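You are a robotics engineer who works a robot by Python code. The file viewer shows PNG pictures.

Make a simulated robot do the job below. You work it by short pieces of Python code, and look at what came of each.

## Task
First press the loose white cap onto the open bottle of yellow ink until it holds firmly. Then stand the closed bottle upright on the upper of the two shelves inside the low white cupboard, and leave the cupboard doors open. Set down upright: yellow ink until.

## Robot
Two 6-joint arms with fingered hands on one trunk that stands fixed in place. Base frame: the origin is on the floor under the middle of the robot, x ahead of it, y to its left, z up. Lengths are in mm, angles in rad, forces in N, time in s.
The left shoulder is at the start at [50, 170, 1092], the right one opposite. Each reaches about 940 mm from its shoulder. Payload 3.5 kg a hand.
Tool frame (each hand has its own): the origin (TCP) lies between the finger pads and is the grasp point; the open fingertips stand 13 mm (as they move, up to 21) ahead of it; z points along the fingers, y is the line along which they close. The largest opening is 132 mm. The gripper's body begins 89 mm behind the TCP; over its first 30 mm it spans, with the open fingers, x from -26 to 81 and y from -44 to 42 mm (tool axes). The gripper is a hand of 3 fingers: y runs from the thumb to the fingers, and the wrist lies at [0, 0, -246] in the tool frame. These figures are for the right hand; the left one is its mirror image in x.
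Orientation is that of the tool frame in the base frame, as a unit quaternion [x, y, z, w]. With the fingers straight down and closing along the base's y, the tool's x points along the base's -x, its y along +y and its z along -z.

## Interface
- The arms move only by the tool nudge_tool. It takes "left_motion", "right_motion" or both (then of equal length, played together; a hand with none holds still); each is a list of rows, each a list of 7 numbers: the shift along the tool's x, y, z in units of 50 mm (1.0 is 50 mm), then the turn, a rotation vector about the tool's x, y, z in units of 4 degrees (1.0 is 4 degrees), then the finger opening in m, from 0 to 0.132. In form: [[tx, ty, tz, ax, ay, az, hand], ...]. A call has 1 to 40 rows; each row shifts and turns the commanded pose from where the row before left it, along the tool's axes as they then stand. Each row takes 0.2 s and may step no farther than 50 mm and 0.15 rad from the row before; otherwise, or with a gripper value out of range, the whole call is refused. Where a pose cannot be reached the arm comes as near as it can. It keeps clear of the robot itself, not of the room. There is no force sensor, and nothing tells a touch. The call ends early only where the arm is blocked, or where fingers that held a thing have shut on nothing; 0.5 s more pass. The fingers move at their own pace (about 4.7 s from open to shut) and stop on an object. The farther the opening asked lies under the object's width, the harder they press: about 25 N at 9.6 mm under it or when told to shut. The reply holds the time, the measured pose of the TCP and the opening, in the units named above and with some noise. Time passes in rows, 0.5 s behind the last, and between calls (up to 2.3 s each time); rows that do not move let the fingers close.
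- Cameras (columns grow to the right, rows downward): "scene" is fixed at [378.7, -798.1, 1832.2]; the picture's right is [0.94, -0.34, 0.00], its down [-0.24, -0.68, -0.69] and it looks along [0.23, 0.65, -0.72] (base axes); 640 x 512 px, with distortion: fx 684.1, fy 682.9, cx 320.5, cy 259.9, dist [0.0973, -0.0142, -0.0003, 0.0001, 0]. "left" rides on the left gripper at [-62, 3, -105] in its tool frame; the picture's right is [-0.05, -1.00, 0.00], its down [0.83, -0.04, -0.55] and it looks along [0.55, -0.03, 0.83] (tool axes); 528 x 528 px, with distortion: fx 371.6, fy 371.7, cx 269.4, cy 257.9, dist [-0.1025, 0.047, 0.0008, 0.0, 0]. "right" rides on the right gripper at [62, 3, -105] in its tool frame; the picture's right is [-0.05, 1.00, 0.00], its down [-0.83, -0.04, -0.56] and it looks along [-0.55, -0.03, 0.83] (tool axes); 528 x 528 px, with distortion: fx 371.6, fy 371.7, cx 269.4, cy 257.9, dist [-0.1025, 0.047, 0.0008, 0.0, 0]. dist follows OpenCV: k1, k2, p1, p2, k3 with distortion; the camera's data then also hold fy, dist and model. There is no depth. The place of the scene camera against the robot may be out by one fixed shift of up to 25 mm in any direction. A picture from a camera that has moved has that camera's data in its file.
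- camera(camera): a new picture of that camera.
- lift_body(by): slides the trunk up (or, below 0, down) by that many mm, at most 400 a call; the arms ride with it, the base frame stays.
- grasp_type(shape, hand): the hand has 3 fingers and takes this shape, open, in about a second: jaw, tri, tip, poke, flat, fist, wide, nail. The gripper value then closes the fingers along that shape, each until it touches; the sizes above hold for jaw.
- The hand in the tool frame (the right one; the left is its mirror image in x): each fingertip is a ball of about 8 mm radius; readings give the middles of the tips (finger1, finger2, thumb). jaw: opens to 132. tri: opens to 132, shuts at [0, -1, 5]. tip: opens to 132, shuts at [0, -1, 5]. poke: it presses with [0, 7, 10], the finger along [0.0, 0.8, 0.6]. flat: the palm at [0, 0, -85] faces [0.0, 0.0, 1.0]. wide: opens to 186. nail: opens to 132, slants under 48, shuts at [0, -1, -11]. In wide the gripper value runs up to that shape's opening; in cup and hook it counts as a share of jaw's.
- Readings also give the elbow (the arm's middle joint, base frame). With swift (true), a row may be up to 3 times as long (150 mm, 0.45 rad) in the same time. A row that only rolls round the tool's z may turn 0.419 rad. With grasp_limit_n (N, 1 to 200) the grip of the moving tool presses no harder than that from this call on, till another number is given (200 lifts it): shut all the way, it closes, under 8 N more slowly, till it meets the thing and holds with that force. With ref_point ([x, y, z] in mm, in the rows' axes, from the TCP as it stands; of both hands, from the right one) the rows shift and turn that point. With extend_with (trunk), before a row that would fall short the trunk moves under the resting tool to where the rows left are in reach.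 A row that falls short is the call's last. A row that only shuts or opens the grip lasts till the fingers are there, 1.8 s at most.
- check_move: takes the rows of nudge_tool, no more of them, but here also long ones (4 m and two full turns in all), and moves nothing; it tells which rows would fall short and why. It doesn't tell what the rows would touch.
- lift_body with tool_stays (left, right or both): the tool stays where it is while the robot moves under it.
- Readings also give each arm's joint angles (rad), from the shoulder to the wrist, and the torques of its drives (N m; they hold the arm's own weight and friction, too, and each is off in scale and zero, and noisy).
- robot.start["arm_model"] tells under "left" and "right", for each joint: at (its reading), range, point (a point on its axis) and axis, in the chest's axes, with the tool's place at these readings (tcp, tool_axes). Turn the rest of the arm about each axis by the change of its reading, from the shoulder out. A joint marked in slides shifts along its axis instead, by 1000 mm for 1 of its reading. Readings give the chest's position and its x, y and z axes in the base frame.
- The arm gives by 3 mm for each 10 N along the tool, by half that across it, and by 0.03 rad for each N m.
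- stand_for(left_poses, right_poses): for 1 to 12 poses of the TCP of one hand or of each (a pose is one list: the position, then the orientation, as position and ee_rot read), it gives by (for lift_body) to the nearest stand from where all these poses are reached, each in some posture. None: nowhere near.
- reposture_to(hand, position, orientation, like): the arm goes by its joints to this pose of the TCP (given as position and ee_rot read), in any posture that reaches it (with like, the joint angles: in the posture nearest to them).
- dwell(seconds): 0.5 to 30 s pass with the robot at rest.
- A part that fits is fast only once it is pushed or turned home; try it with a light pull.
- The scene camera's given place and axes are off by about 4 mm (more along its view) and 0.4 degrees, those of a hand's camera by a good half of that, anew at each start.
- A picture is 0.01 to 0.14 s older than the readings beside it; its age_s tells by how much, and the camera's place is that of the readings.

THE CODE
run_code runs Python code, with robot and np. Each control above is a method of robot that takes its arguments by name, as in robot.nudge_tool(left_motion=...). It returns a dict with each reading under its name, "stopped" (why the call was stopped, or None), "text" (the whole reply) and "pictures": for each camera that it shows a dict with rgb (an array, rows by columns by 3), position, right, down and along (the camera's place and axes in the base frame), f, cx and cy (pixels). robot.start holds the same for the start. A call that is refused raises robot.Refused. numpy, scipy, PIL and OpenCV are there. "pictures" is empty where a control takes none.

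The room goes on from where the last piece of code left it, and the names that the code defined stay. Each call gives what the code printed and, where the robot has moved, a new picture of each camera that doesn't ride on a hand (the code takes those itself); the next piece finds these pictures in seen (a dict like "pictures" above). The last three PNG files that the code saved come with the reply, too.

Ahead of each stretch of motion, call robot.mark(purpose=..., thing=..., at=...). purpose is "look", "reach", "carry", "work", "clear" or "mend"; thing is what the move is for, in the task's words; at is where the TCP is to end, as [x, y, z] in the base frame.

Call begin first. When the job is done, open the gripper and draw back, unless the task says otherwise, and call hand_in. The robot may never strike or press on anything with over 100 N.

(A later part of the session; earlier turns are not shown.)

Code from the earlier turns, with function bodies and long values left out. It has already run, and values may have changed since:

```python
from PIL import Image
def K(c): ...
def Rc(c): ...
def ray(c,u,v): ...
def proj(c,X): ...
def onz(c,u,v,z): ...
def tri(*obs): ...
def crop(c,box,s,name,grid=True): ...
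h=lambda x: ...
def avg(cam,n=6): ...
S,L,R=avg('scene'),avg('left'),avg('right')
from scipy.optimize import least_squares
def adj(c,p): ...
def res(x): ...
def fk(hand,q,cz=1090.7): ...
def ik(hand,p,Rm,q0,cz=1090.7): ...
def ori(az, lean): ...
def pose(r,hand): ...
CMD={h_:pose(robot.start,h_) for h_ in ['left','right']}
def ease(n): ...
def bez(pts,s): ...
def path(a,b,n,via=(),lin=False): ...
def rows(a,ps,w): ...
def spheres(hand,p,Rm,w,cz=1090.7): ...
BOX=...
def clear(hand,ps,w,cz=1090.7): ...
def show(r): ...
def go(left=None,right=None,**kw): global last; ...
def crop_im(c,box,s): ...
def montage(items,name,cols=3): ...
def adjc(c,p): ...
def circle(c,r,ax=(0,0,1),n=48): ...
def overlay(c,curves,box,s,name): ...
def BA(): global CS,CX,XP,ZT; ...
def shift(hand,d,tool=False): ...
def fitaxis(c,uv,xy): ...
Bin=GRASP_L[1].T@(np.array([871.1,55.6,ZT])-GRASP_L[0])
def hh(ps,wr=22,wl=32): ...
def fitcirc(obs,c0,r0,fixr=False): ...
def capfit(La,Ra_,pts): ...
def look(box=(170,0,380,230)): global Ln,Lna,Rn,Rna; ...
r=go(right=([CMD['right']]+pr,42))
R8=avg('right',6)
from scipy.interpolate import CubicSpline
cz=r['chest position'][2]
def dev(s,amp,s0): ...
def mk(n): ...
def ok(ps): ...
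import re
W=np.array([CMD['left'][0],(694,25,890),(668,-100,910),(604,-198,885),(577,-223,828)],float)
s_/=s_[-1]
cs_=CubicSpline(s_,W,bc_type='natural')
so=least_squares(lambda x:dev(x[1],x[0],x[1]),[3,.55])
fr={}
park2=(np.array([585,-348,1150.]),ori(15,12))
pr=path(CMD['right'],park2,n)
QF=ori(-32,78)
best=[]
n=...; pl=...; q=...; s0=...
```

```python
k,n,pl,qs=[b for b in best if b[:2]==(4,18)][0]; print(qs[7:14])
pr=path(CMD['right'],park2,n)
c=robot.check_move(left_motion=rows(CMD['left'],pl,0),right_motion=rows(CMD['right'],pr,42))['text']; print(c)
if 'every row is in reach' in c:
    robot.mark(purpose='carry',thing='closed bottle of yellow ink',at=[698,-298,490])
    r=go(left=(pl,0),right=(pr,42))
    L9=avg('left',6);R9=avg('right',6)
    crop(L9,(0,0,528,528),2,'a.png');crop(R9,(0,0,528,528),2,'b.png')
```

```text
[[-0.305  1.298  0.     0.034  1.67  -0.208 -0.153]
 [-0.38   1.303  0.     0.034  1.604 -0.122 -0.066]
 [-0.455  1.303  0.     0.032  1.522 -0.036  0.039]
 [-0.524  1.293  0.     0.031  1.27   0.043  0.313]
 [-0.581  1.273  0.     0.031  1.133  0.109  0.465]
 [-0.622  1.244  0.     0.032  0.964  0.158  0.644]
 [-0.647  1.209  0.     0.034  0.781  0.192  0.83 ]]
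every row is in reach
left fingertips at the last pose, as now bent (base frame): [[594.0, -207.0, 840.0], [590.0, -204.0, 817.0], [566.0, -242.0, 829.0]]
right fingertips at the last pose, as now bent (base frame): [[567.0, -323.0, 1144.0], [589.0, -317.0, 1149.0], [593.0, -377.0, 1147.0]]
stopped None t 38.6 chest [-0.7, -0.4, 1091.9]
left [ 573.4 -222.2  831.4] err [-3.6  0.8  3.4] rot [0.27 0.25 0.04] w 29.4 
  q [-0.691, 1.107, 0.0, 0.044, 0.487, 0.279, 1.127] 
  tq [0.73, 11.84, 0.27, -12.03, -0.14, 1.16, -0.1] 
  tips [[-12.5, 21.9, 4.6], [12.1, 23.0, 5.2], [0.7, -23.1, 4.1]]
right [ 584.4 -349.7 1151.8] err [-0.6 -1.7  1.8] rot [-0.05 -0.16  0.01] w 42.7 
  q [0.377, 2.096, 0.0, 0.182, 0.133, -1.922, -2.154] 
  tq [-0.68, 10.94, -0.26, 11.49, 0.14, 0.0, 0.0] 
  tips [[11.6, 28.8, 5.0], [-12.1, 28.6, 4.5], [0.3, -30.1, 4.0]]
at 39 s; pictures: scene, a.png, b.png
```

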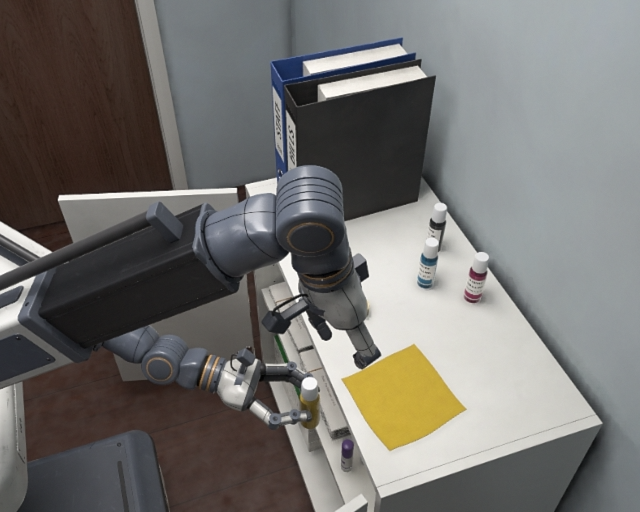

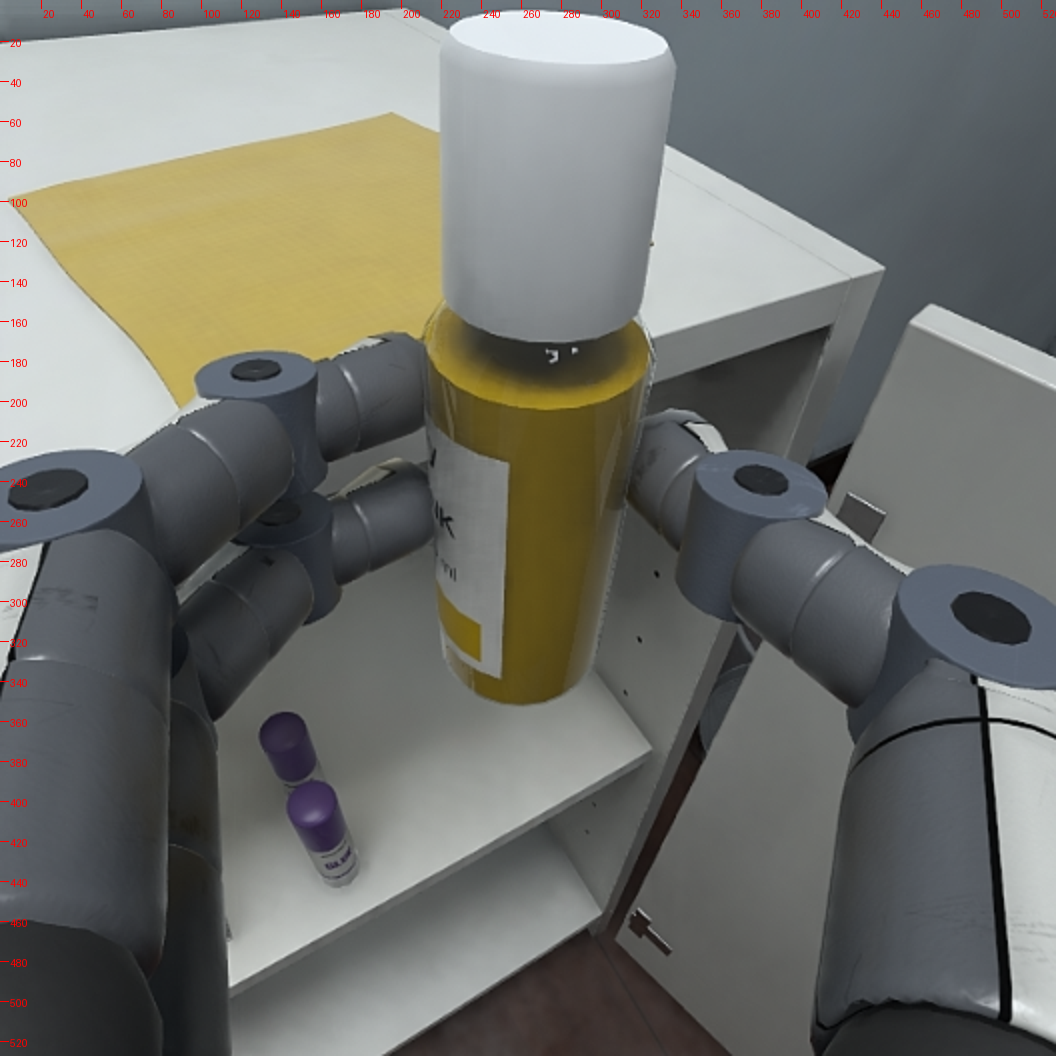

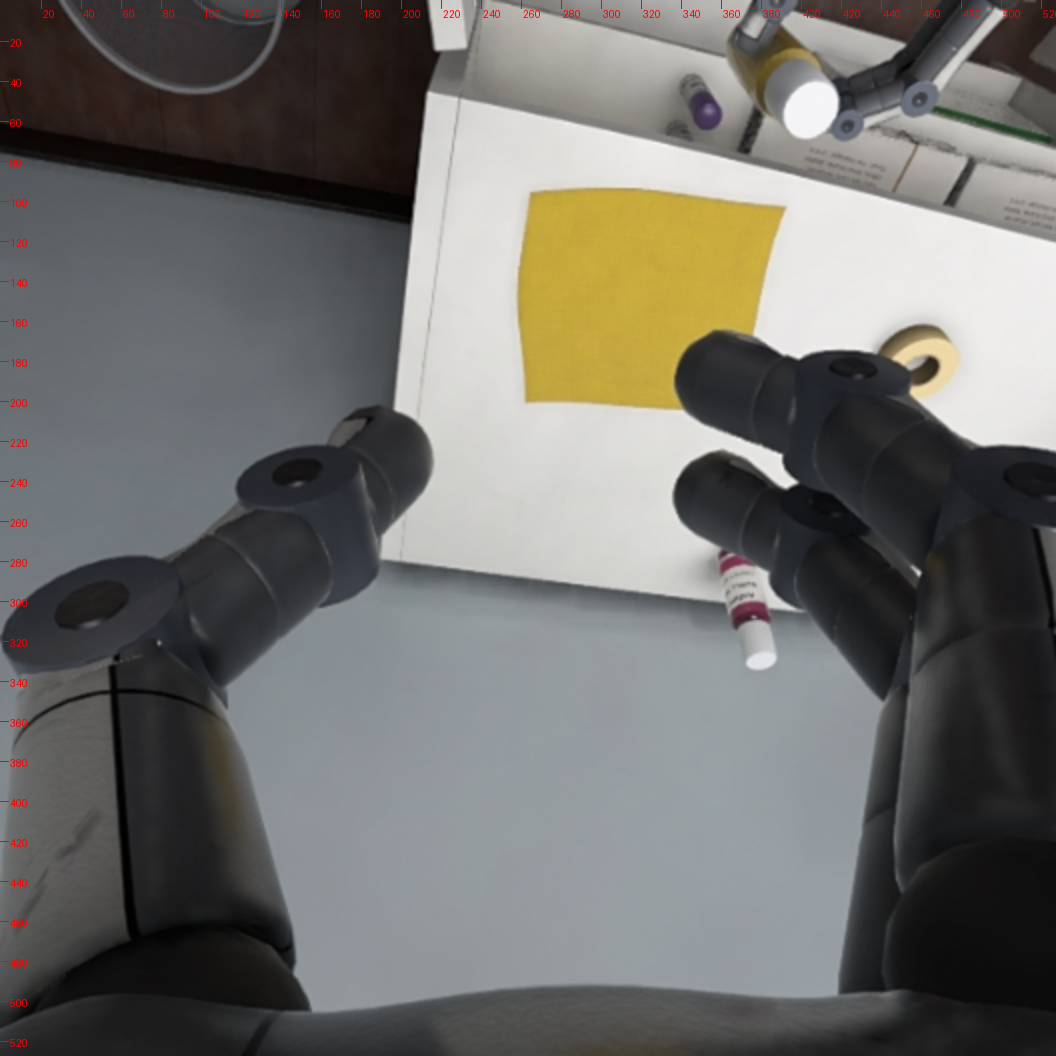

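```python
robot.mark(purpose='carry',thing='closed bottle of yellow ink',at=[698,-298,490])
cz0=r['chest position'][2]
r=robot.lift_body(by=-285); last=r
dz=r['chest position'][2]-cz0
for h_ in CMD: CMD[h_]=(CMD[h_][0]+[0,0,dz],CMD[h_][1])
show(r)
L10=avg('left',6);R10=avg('right',6)
crop(L10,(0,0,528,528),2,'a.png');crop(R10,(0,0,528,528),2,'b.png')
```

```text
stopped None t 42.7 chest [0.2, -1.1, 808.7]
left [ 575.6 -221.2  546.1] err [-1.4  1.8  1.3] rot [ 0.13 -0.21  0.03] w 29.4 
  q [-0.689, 1.1, 0.0, 0.045, 0.464, 0.291, 1.148] 
  tq [0.07, 10.77, 0.26, -11.69, -0.25, 1.36, -0.01] 
  tips [[-12.5, 21.9, 4.6], [12.1, 23.0, 5.2], [0.7, -23.1, 4.1]]
right [ 585.3 -348.2  867.1] err [ 0.3 -0.2  0.3] rot [-0.07 -0.05  0.01] w 42.7 
  q [0.375, 2.093, 0.0, 0.182, 0.131, -1.92, -2.152] 
  tq [-0.82, 10.73, -0.21, 11.7, 0.1, 0.08, 0.02] 
  tips [[11.6, 28.8, 5.0], [-12.1, 28.6, 4.5], [0.3, -30.1, 4.0]]
at 43 s; pictures: scene, a.png, b.png
```

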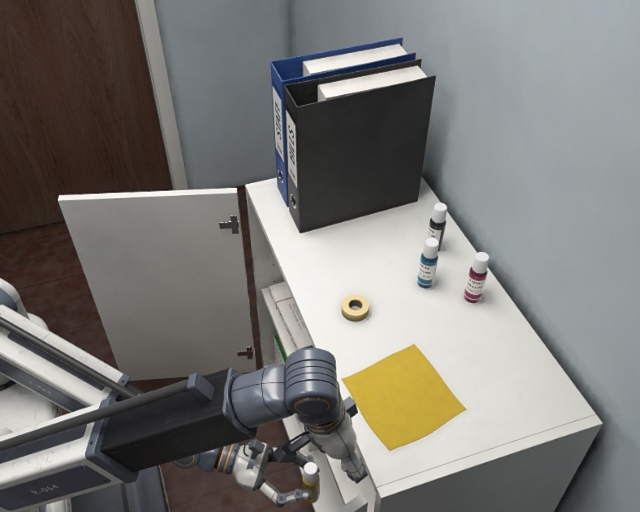

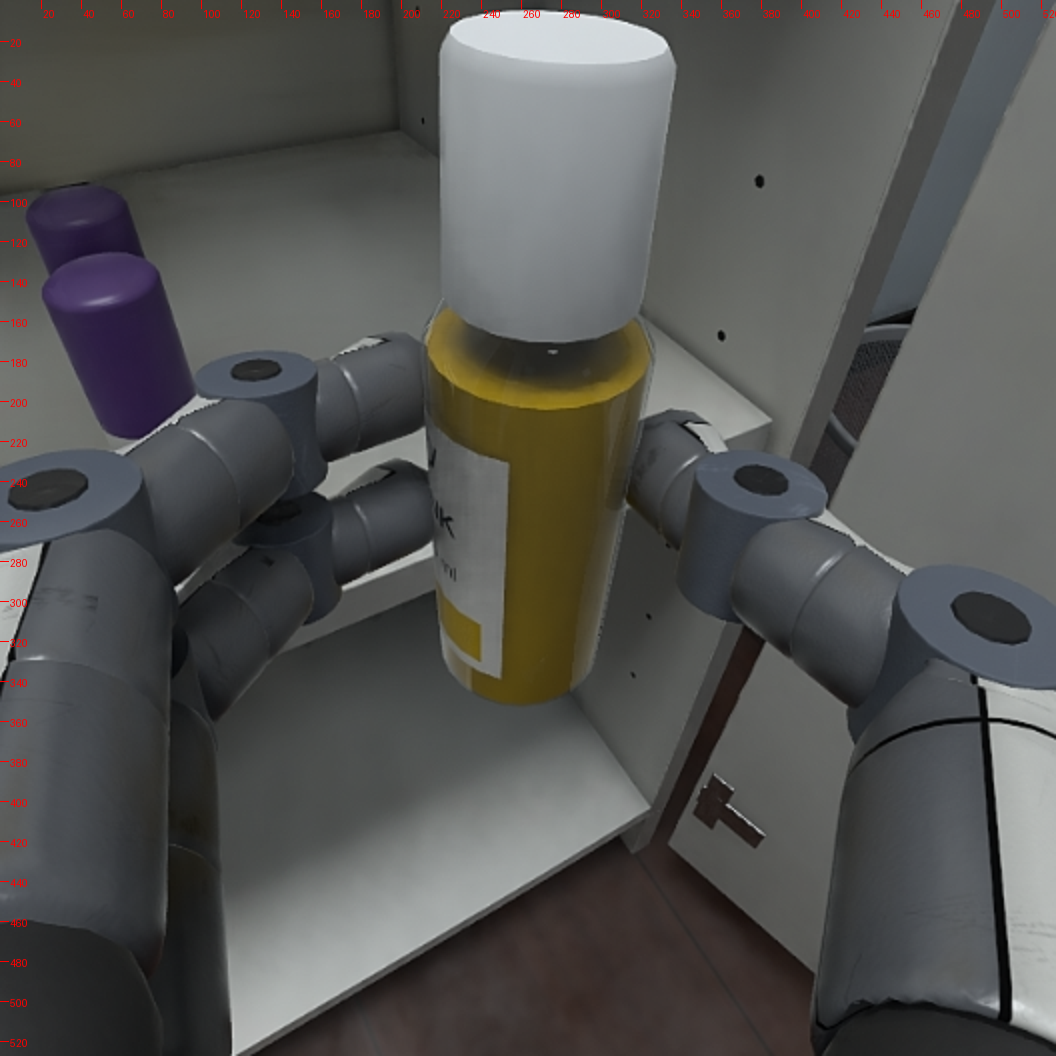

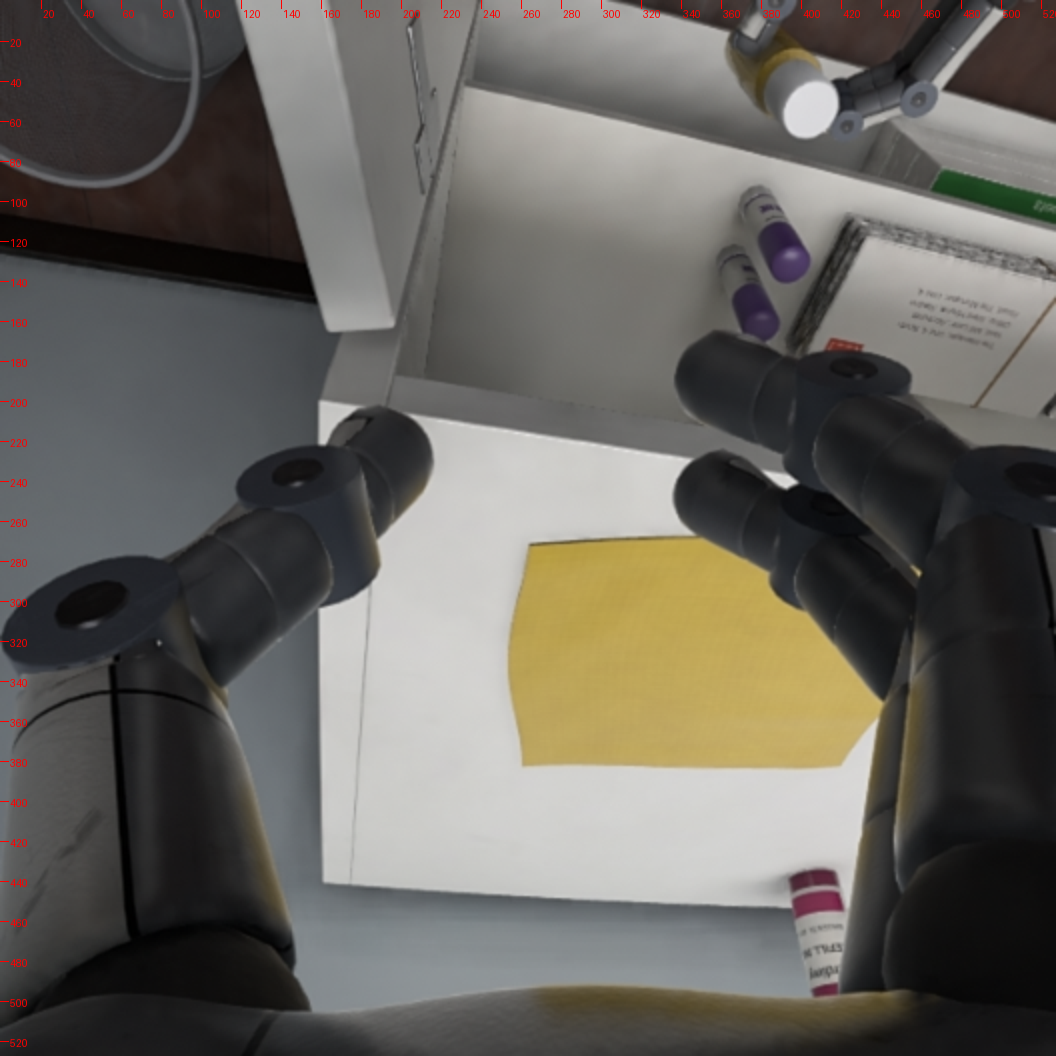

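```python
L9a,L10a=adjc(L9,CX[2]),adjc(L10,CX[2]);R10a,R8a=adjc(R10,CX[1]),adjc(R8,CX[1])
montage([(L9,(325,374),16,10),(L10,(385,210),16,10),(R10,(233,42),16,10)],'a.png')
o=[(L9a,325.7,374),(L10a,385.5,210),(R10a,233,42.5),(R8a,244.2,93.5)]
print(tri(*o),tri(*o[:2]),tri(o[1],o[2]))
print('glue',tri((L10a,50,139),(R10a,394.5,130.5),(L9a,155,401)),tri((L10a,38,103),(R10a,380,161),(L9a,141.5,366.5)))
print('low',tri((L9a,301,456),(L10a,324.5,405)))
for z in (432,436,440): print(onz(L10a,200,65,z),onz(L10a,180,290,z),onz(L10a,385.5,210,z),onz(L9a,120,490.5,z))
```

```text
(array([ 644.9, -378.7,  451.4]), [1.0, 1.1, 0.2, 1.4]) (array([ 645.8, -381. ,  448.8]), [0.2, 0.2]) (array([ 644.5, -378.9,  450.7]), [0.4, 0.4])
glue (array([ 676.4, -171.2,  544.4]), [0.2, 0.6, 0.4]) (array([ 719.6, -171.6,  544.4]), [0.4, 0.4, 0.1])
low (array([ 636.3, -387.4,   80.6]), [0.7, 0.7])
[1059.504 -401.063  432.   ] [ 660.35 -212.87  432.  ] [ 659.333 -400.847  432.   ] [650.699 -98.964 432.   ]
[1048.015 -396.386  436.   ] [ 657.069 -212.063  436.   ] [ 656.073 -396.174  436.   ] [649.448 -99.605 436.   ]
[1036.526 -391.709  440.   ] [ 653.788 -211.256  440.   ] [ 652.813 -391.502  440.   ] [ 648.198 -100.245  440.   ]
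at 43 s; pictures: a.png
```

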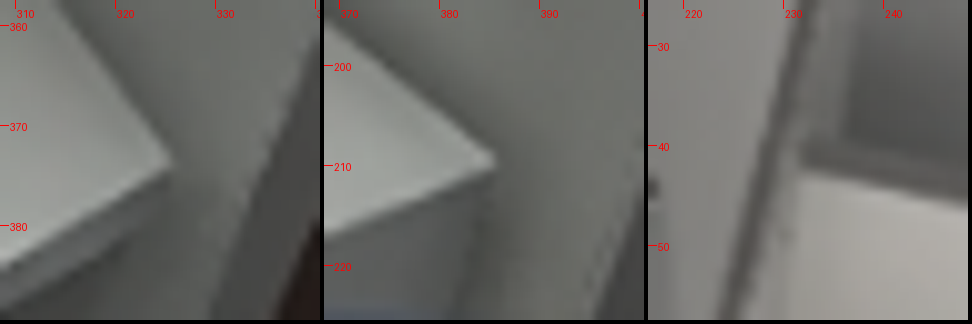

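```python
BOX['shelf']=((644,-381,430),(1036,400,450)); BOX['spray']=((662,-186,449),(735,-157,547))
cz=r['chest position'][2]; QF=CMD['left'][1]
f=(np.array([700,-295,505.5]),QF)
pl=path(CMD['left'],f,12,via=[(692,-293,545)])
print(clear('left',pl,56,cz)); c=ok(pl+[(f[0]-[0,0,8],QF)]); print(c)
if 'every row is in reach' in c:
    robot.mark(purpose='carry',thing='closed bottle of yellow ink',at=[700,-295,503])
    r=go(left=(pl,0))
    L11=avg('left',6);R11=avg('right',6)
    crop(L11,(0,0,528,528),2,'a.png');crop(R11,(200,0,460,220),4,'b.png')
```

```text
{'shelf': (33, 11, 0), 'spray': (24, 6, 6), 'sideR': (40, 11, 2)}
every row is in reach
stopped None t 45.4 chest [0.3, -1.2, 808.7]
left [ 697.9 -294.5  506.5] err [-2.1  0.5  1. ] rot [ 0.06 -0.19  0.12] w 29.4 
  q [-0.649, 1.148, 0.0, 0.19, 0.401, 0.232, 1.196] 
  tq [0.39, 15.05, 0.37, -11.15, -0.19, 1.35, -0.04] 
  tips [[-12.5, 21.9, 4.6], [12.1, 23.0, 5.2], [0.7, -23.1, 4.1]]
right [ 585.1 -348.9  866.3] err [ 0.1 -0.9 -0.5] rot [-0.07 -0.05  0.01] w 42.7 
  q [0.375, 2.093, 0.0, 0.182, 0.131, -1.918, -2.152] 
  tq [-0.55, 11.55, -0.35, 11.22, 0.09, -0.02, -0.02] 
  tips [[11.6, 28.8, 5.0], [-12.1, 28.6, 4.5], [0.3, -30.1, 4.0]]
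at 45 s; pictures: scene, a.png, b.png
```

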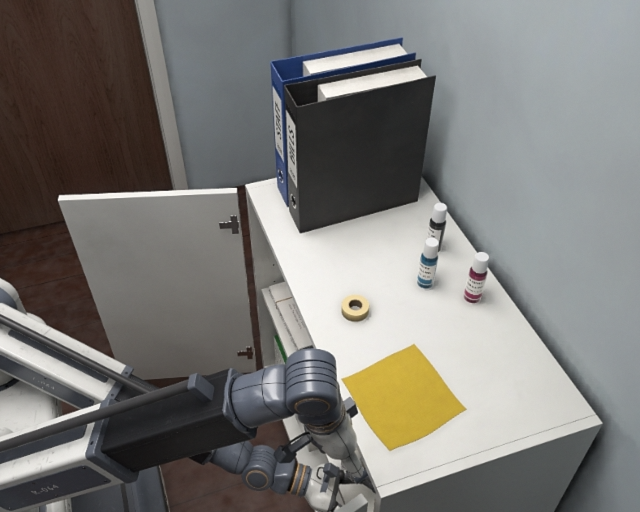

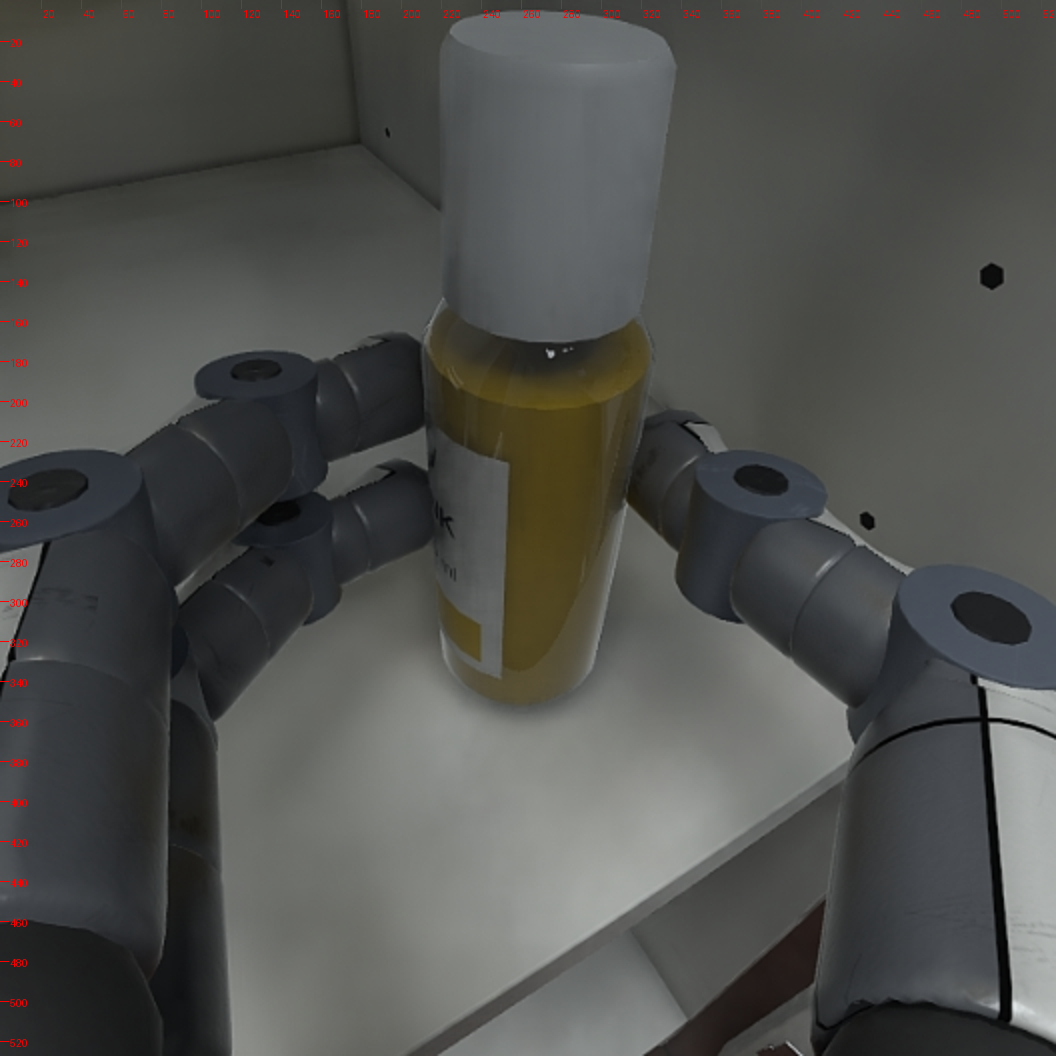

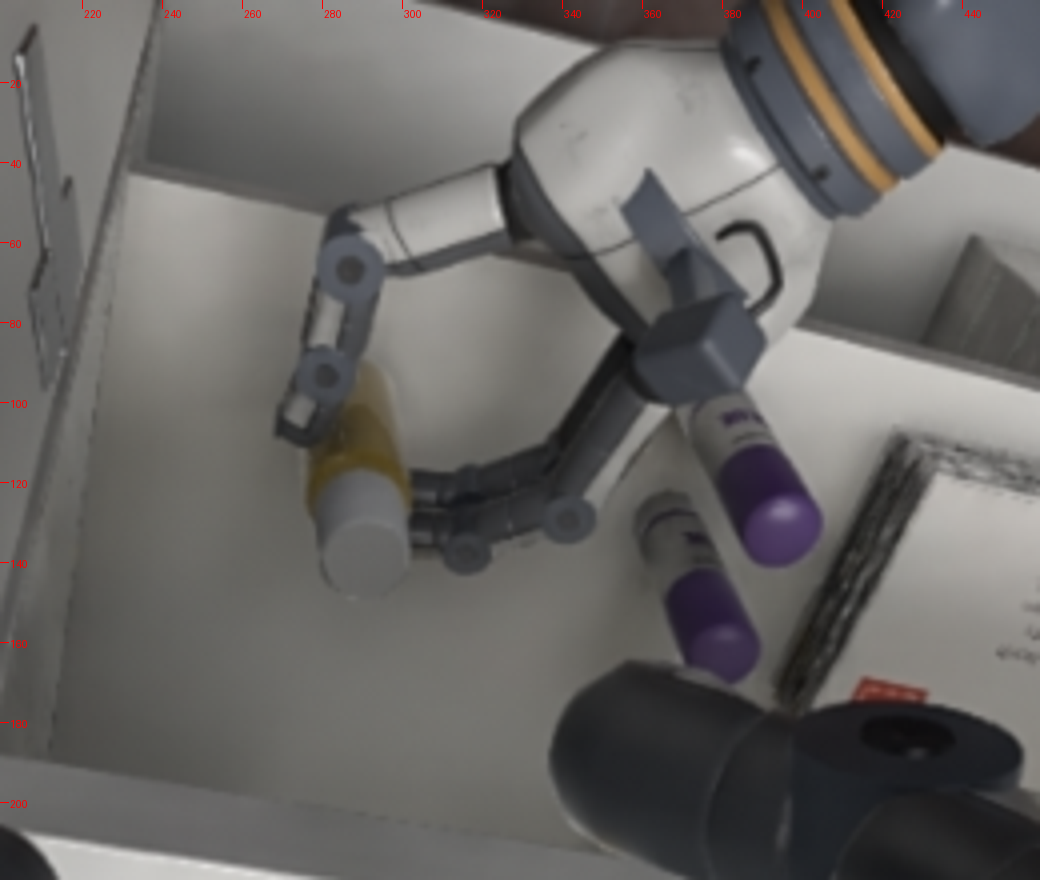

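```python
L11a=adjc(L11,CX[2])
for z in (446,449,452): print(onz(L11a,204,527,z),onz(L11a,424,375.5,z),onz(L11a,180,71.5,z),onz(L10a,200,65,z))
r=go(left=(path(CMD['left'],shift('left',[0,0,-5]),3),0))
L12=avg('left',4); crop(L12,(150,200,400,420),4,'a.png')
```

```text
[ 646.429 -245.297  446.   ] [ 647.827 -346.783  446.   ] [1018.361 -383.798  446.   ] [1019.293 -384.694  446.   ]
[ 645.964 -245.349  449.   ] [ 647.332 -344.671  449.   ] [1009.966 -380.897  449.   ] [1010.676 -381.186  449.   ]
[ 645.499 -245.401  452.   ] [ 646.837 -342.559  452.   ] [1001.571 -377.996  452.   ] [1002.059 -377.678  452.   ]
stopped None t 46.1 chest [0.1, -1.1, 808.8]
left [ 697.3 -293.6  503.5] err [-2.7  1.4  3. ] rot [ 0.04 -0.28  0.13] w 29.5 
  q [-0.649, 1.141, 0.0, 0.192, 0.389, 0.241, 1.208] 
  tq [-0.19, 11.0, 0.26, -9.02, -0.16, 0.4, -0.04] 
  tips [[-12.5, 21.9, 4.6], [12.1, 23.0, 5.2], [0.7, -23.1, 4.1]]
right [ 584.9 -348.8  866.6] err [-0.1 -0.8 -0.2] rot [-0.05 -0.16  0.01] w 42.7 
  q [0.375, 2.093, 0.0, 0.182, 0.131, -1.918, -2.152] 
  tq [-0.87, 11.26, 0.03, 11.19, 0.1, 0.02, 0.01] 
  tips [[11.6, 28.8, 5.0], [-12.1, 28.6, 4.5], [0.3, -30.1, 4.0]]
at 46 s; pictures: scene, a.png
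```

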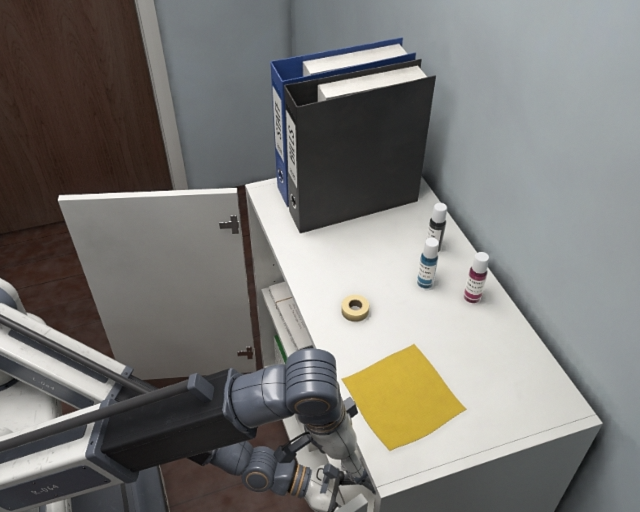

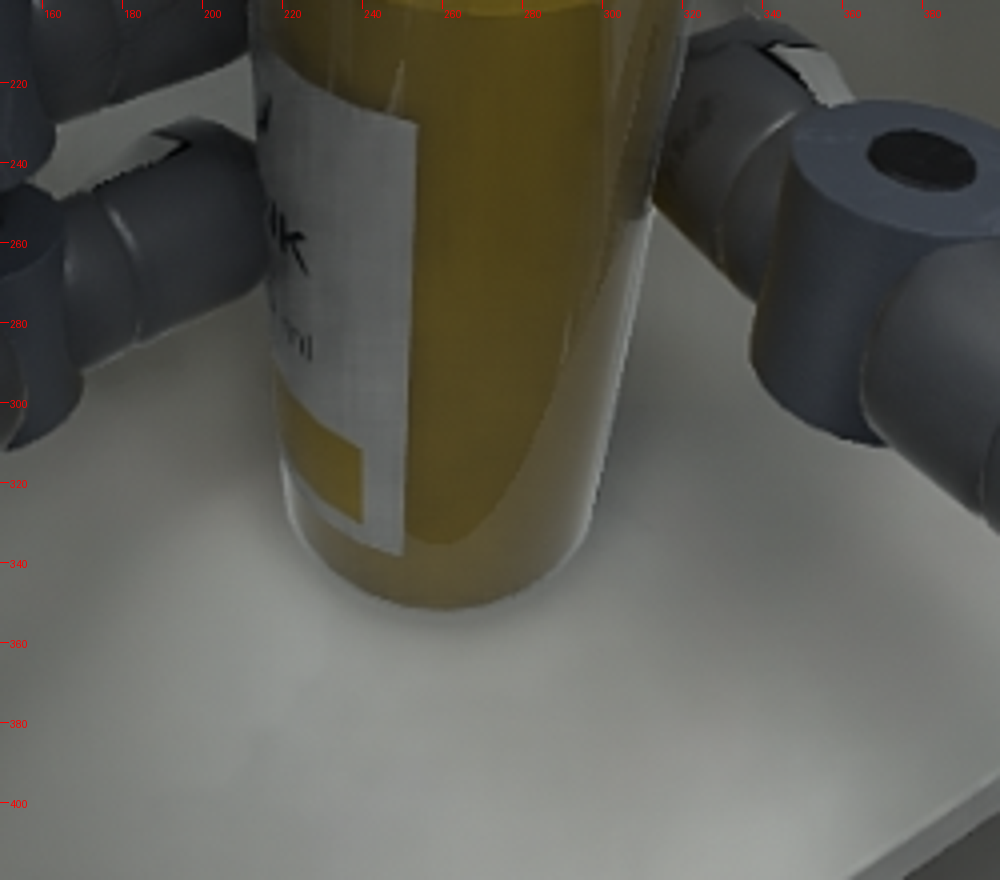

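```python
R11a=adjc(R11,CX[1]); p,Q=pose(r,'left')
print('knuckle',Q.T@(onz(R11a,341.5,129,538)-p),Q.T@(onz(R11a,346,133.5,538)-p),'glue',Q.T@(np.array([676.4,-171.2,530])-p),Q.T@(np.array([719.6,-171.6,530])-p))
hz=np.r_[QF[:2,2],0];hz/=np.linalg.norm(hz)
out=(np.array([577,-230,552.]),QF)
pl=path(CMD['left'],out,11,via=[CMD['left'][0]-hz*70+[-1,-2,14]])
print(clear('left',pl,56,cz),ok(pl)); print([(QF.T@(a-CMD['left'][0])).round().tolist() for a,_ in pl])
```

```text
knuckle [-25.995  47.491 -43.596] [-25.94   56.165 -43.724] glue [ -8.833  93.004 -85.983] [-16.299 115.47  -49.845]
{'shelf': (29, 0, 0), 'spray': (24, 2, 7), 'sideR': (43, 0, 2)} every row is in reach
[[0.0, -0.0, -7.0], [-0.0, -1.0, -17.0], [-1.0, -1.0, -31.0], [-2.0, -2.0, -46.0], [-4.0, -3.0, -63.0], [-6.0, -4.0, -81.0], [-10.0, -6.0, -98.0], [-13.0, -7.0, -114.0], [-16.0, -8.0, -128.0], [-19.0, -9.0, -139.0], [-22.0, -10.0, -146.0]]
at 46 s; pictures: scene
```

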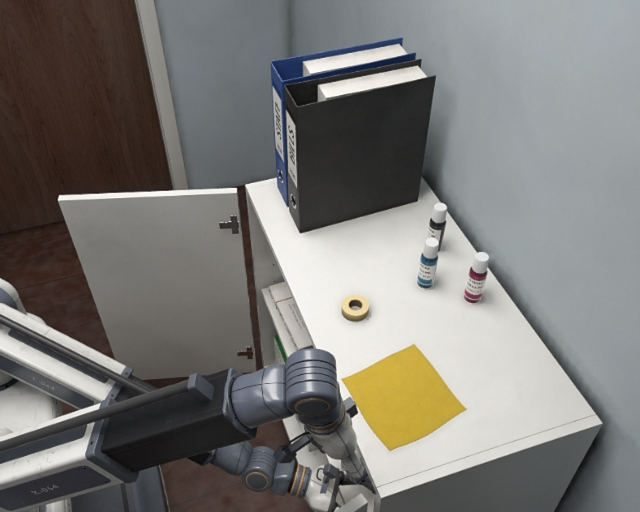

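```python
robot.mark(purpose='clear',thing='closed bottle of yellow ink',at=out[0].tolist())
r=go(left=([CMD['left']]+pl,55))
L13=avg('left',4);R13=avg('right',4);S13=avg('scene',4)
Bf=p+Q@Bin; print(Bf)
overlay(adjc(L13,CX[2]),[circle(Bf,17),circle(Bf+[0,0,114],12)],(0,0,528,528),2,'a.png');crop(R13,(200,0,460,220),4,'b.png')
Image.fromarray(np.hstack([S['rgb'],S13['rgb']])).save('c.png')
```

```text
stopped None t 49.8 chest [0.1, -1.1, 808.7]
left [ 574.7 -229.1  552.7] err [-2.3  0.9  0.7] rot [ 0.08 -0.13  0.14] w 54.6 
  q [-0.703, 1.119, 0.0, 0.047, 0.538, 0.279, 1.079] 
  tq [-0.18, 11.41, 0.37, -11.36, -0.16, 1.08, -0.08] 
  tips [[-12.5, 34.8, 5.2], [11.7, 34.5, 4.6], [-0.3, -36.9, 3.8]]
right [ 584.9 -348.8  866.4] err [-0.1 -0.8 -0.4] rot [-0.05 -0.16  0.01] w 42.7 
  q [0.375, 2.093, 0.0, 0.182, 0.131, -1.918, -2.152] 
  tq [-0.79, 11.19, -0.51, 11.63, 0.07, -0.01, -0.01] 
  tips [[11.6, 28.8, 5.0], [-12.1, 28.6, 4.5], [0.3, -30.1, 4.0]]
[ 701.605 -295.497  449.521]
at 50 s; pictures: scene, a.png, b.png, c.png
```

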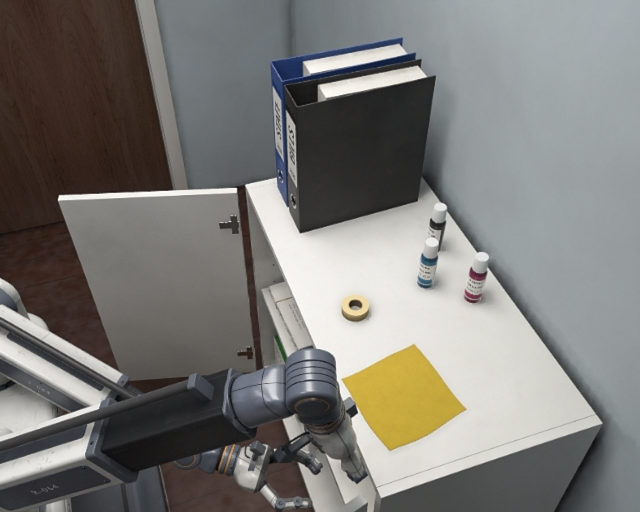

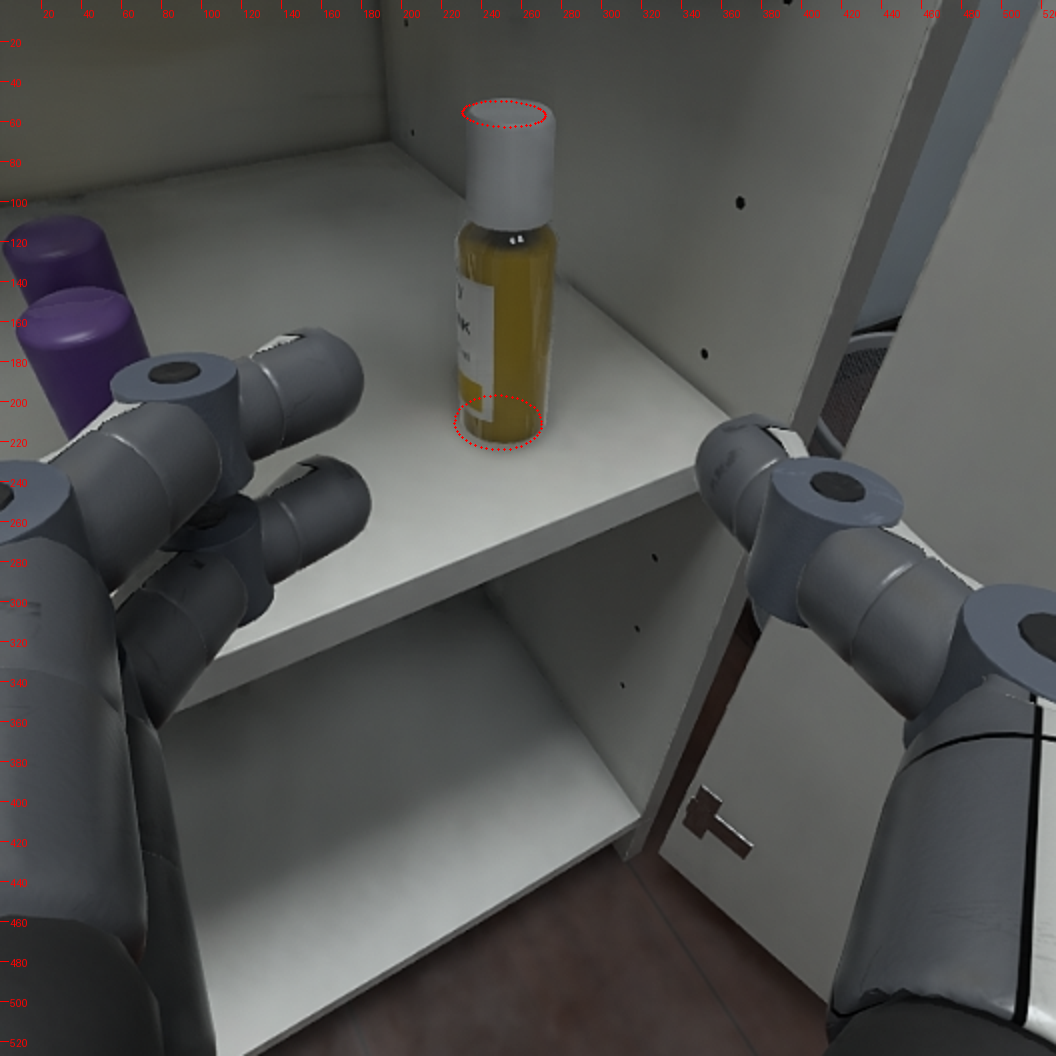

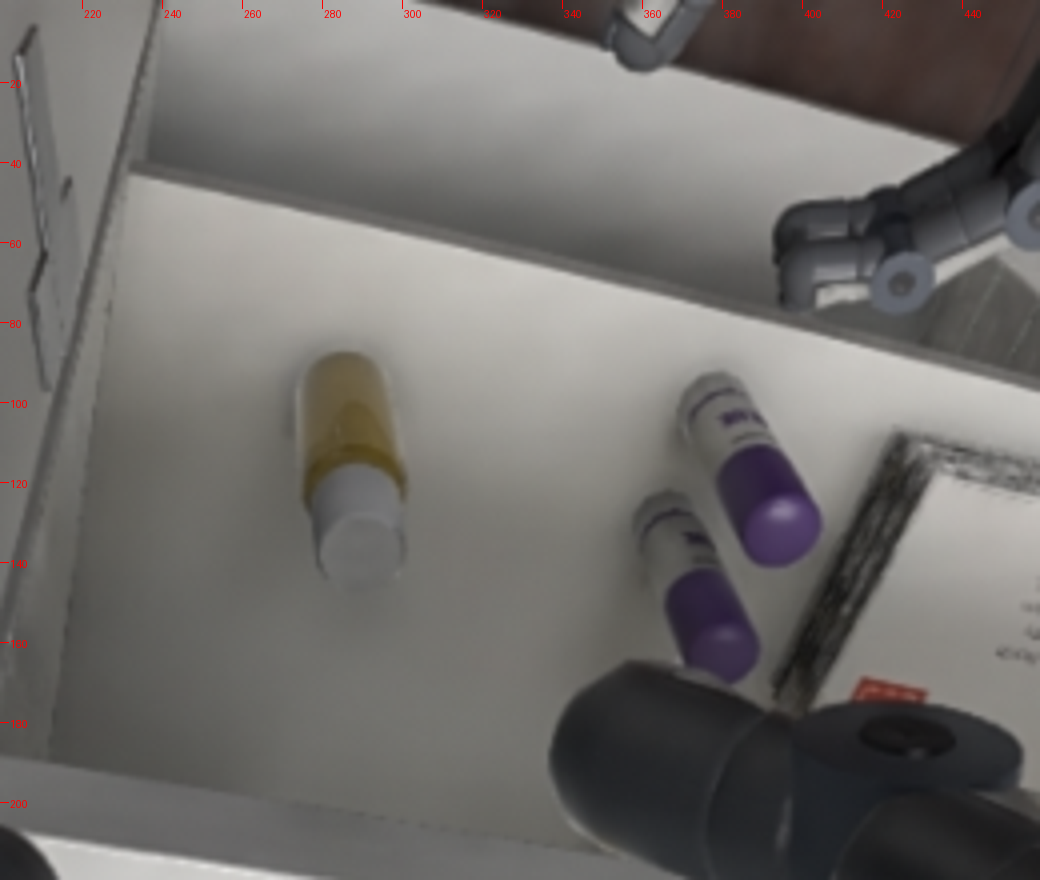

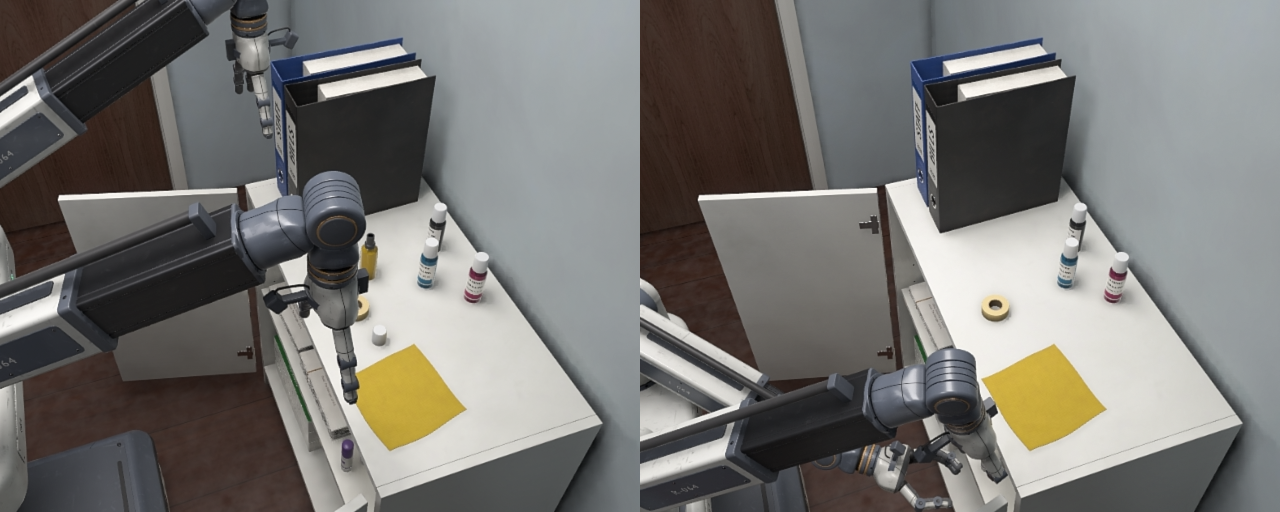

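Request:
hand_in()

```text
Handed in.
```

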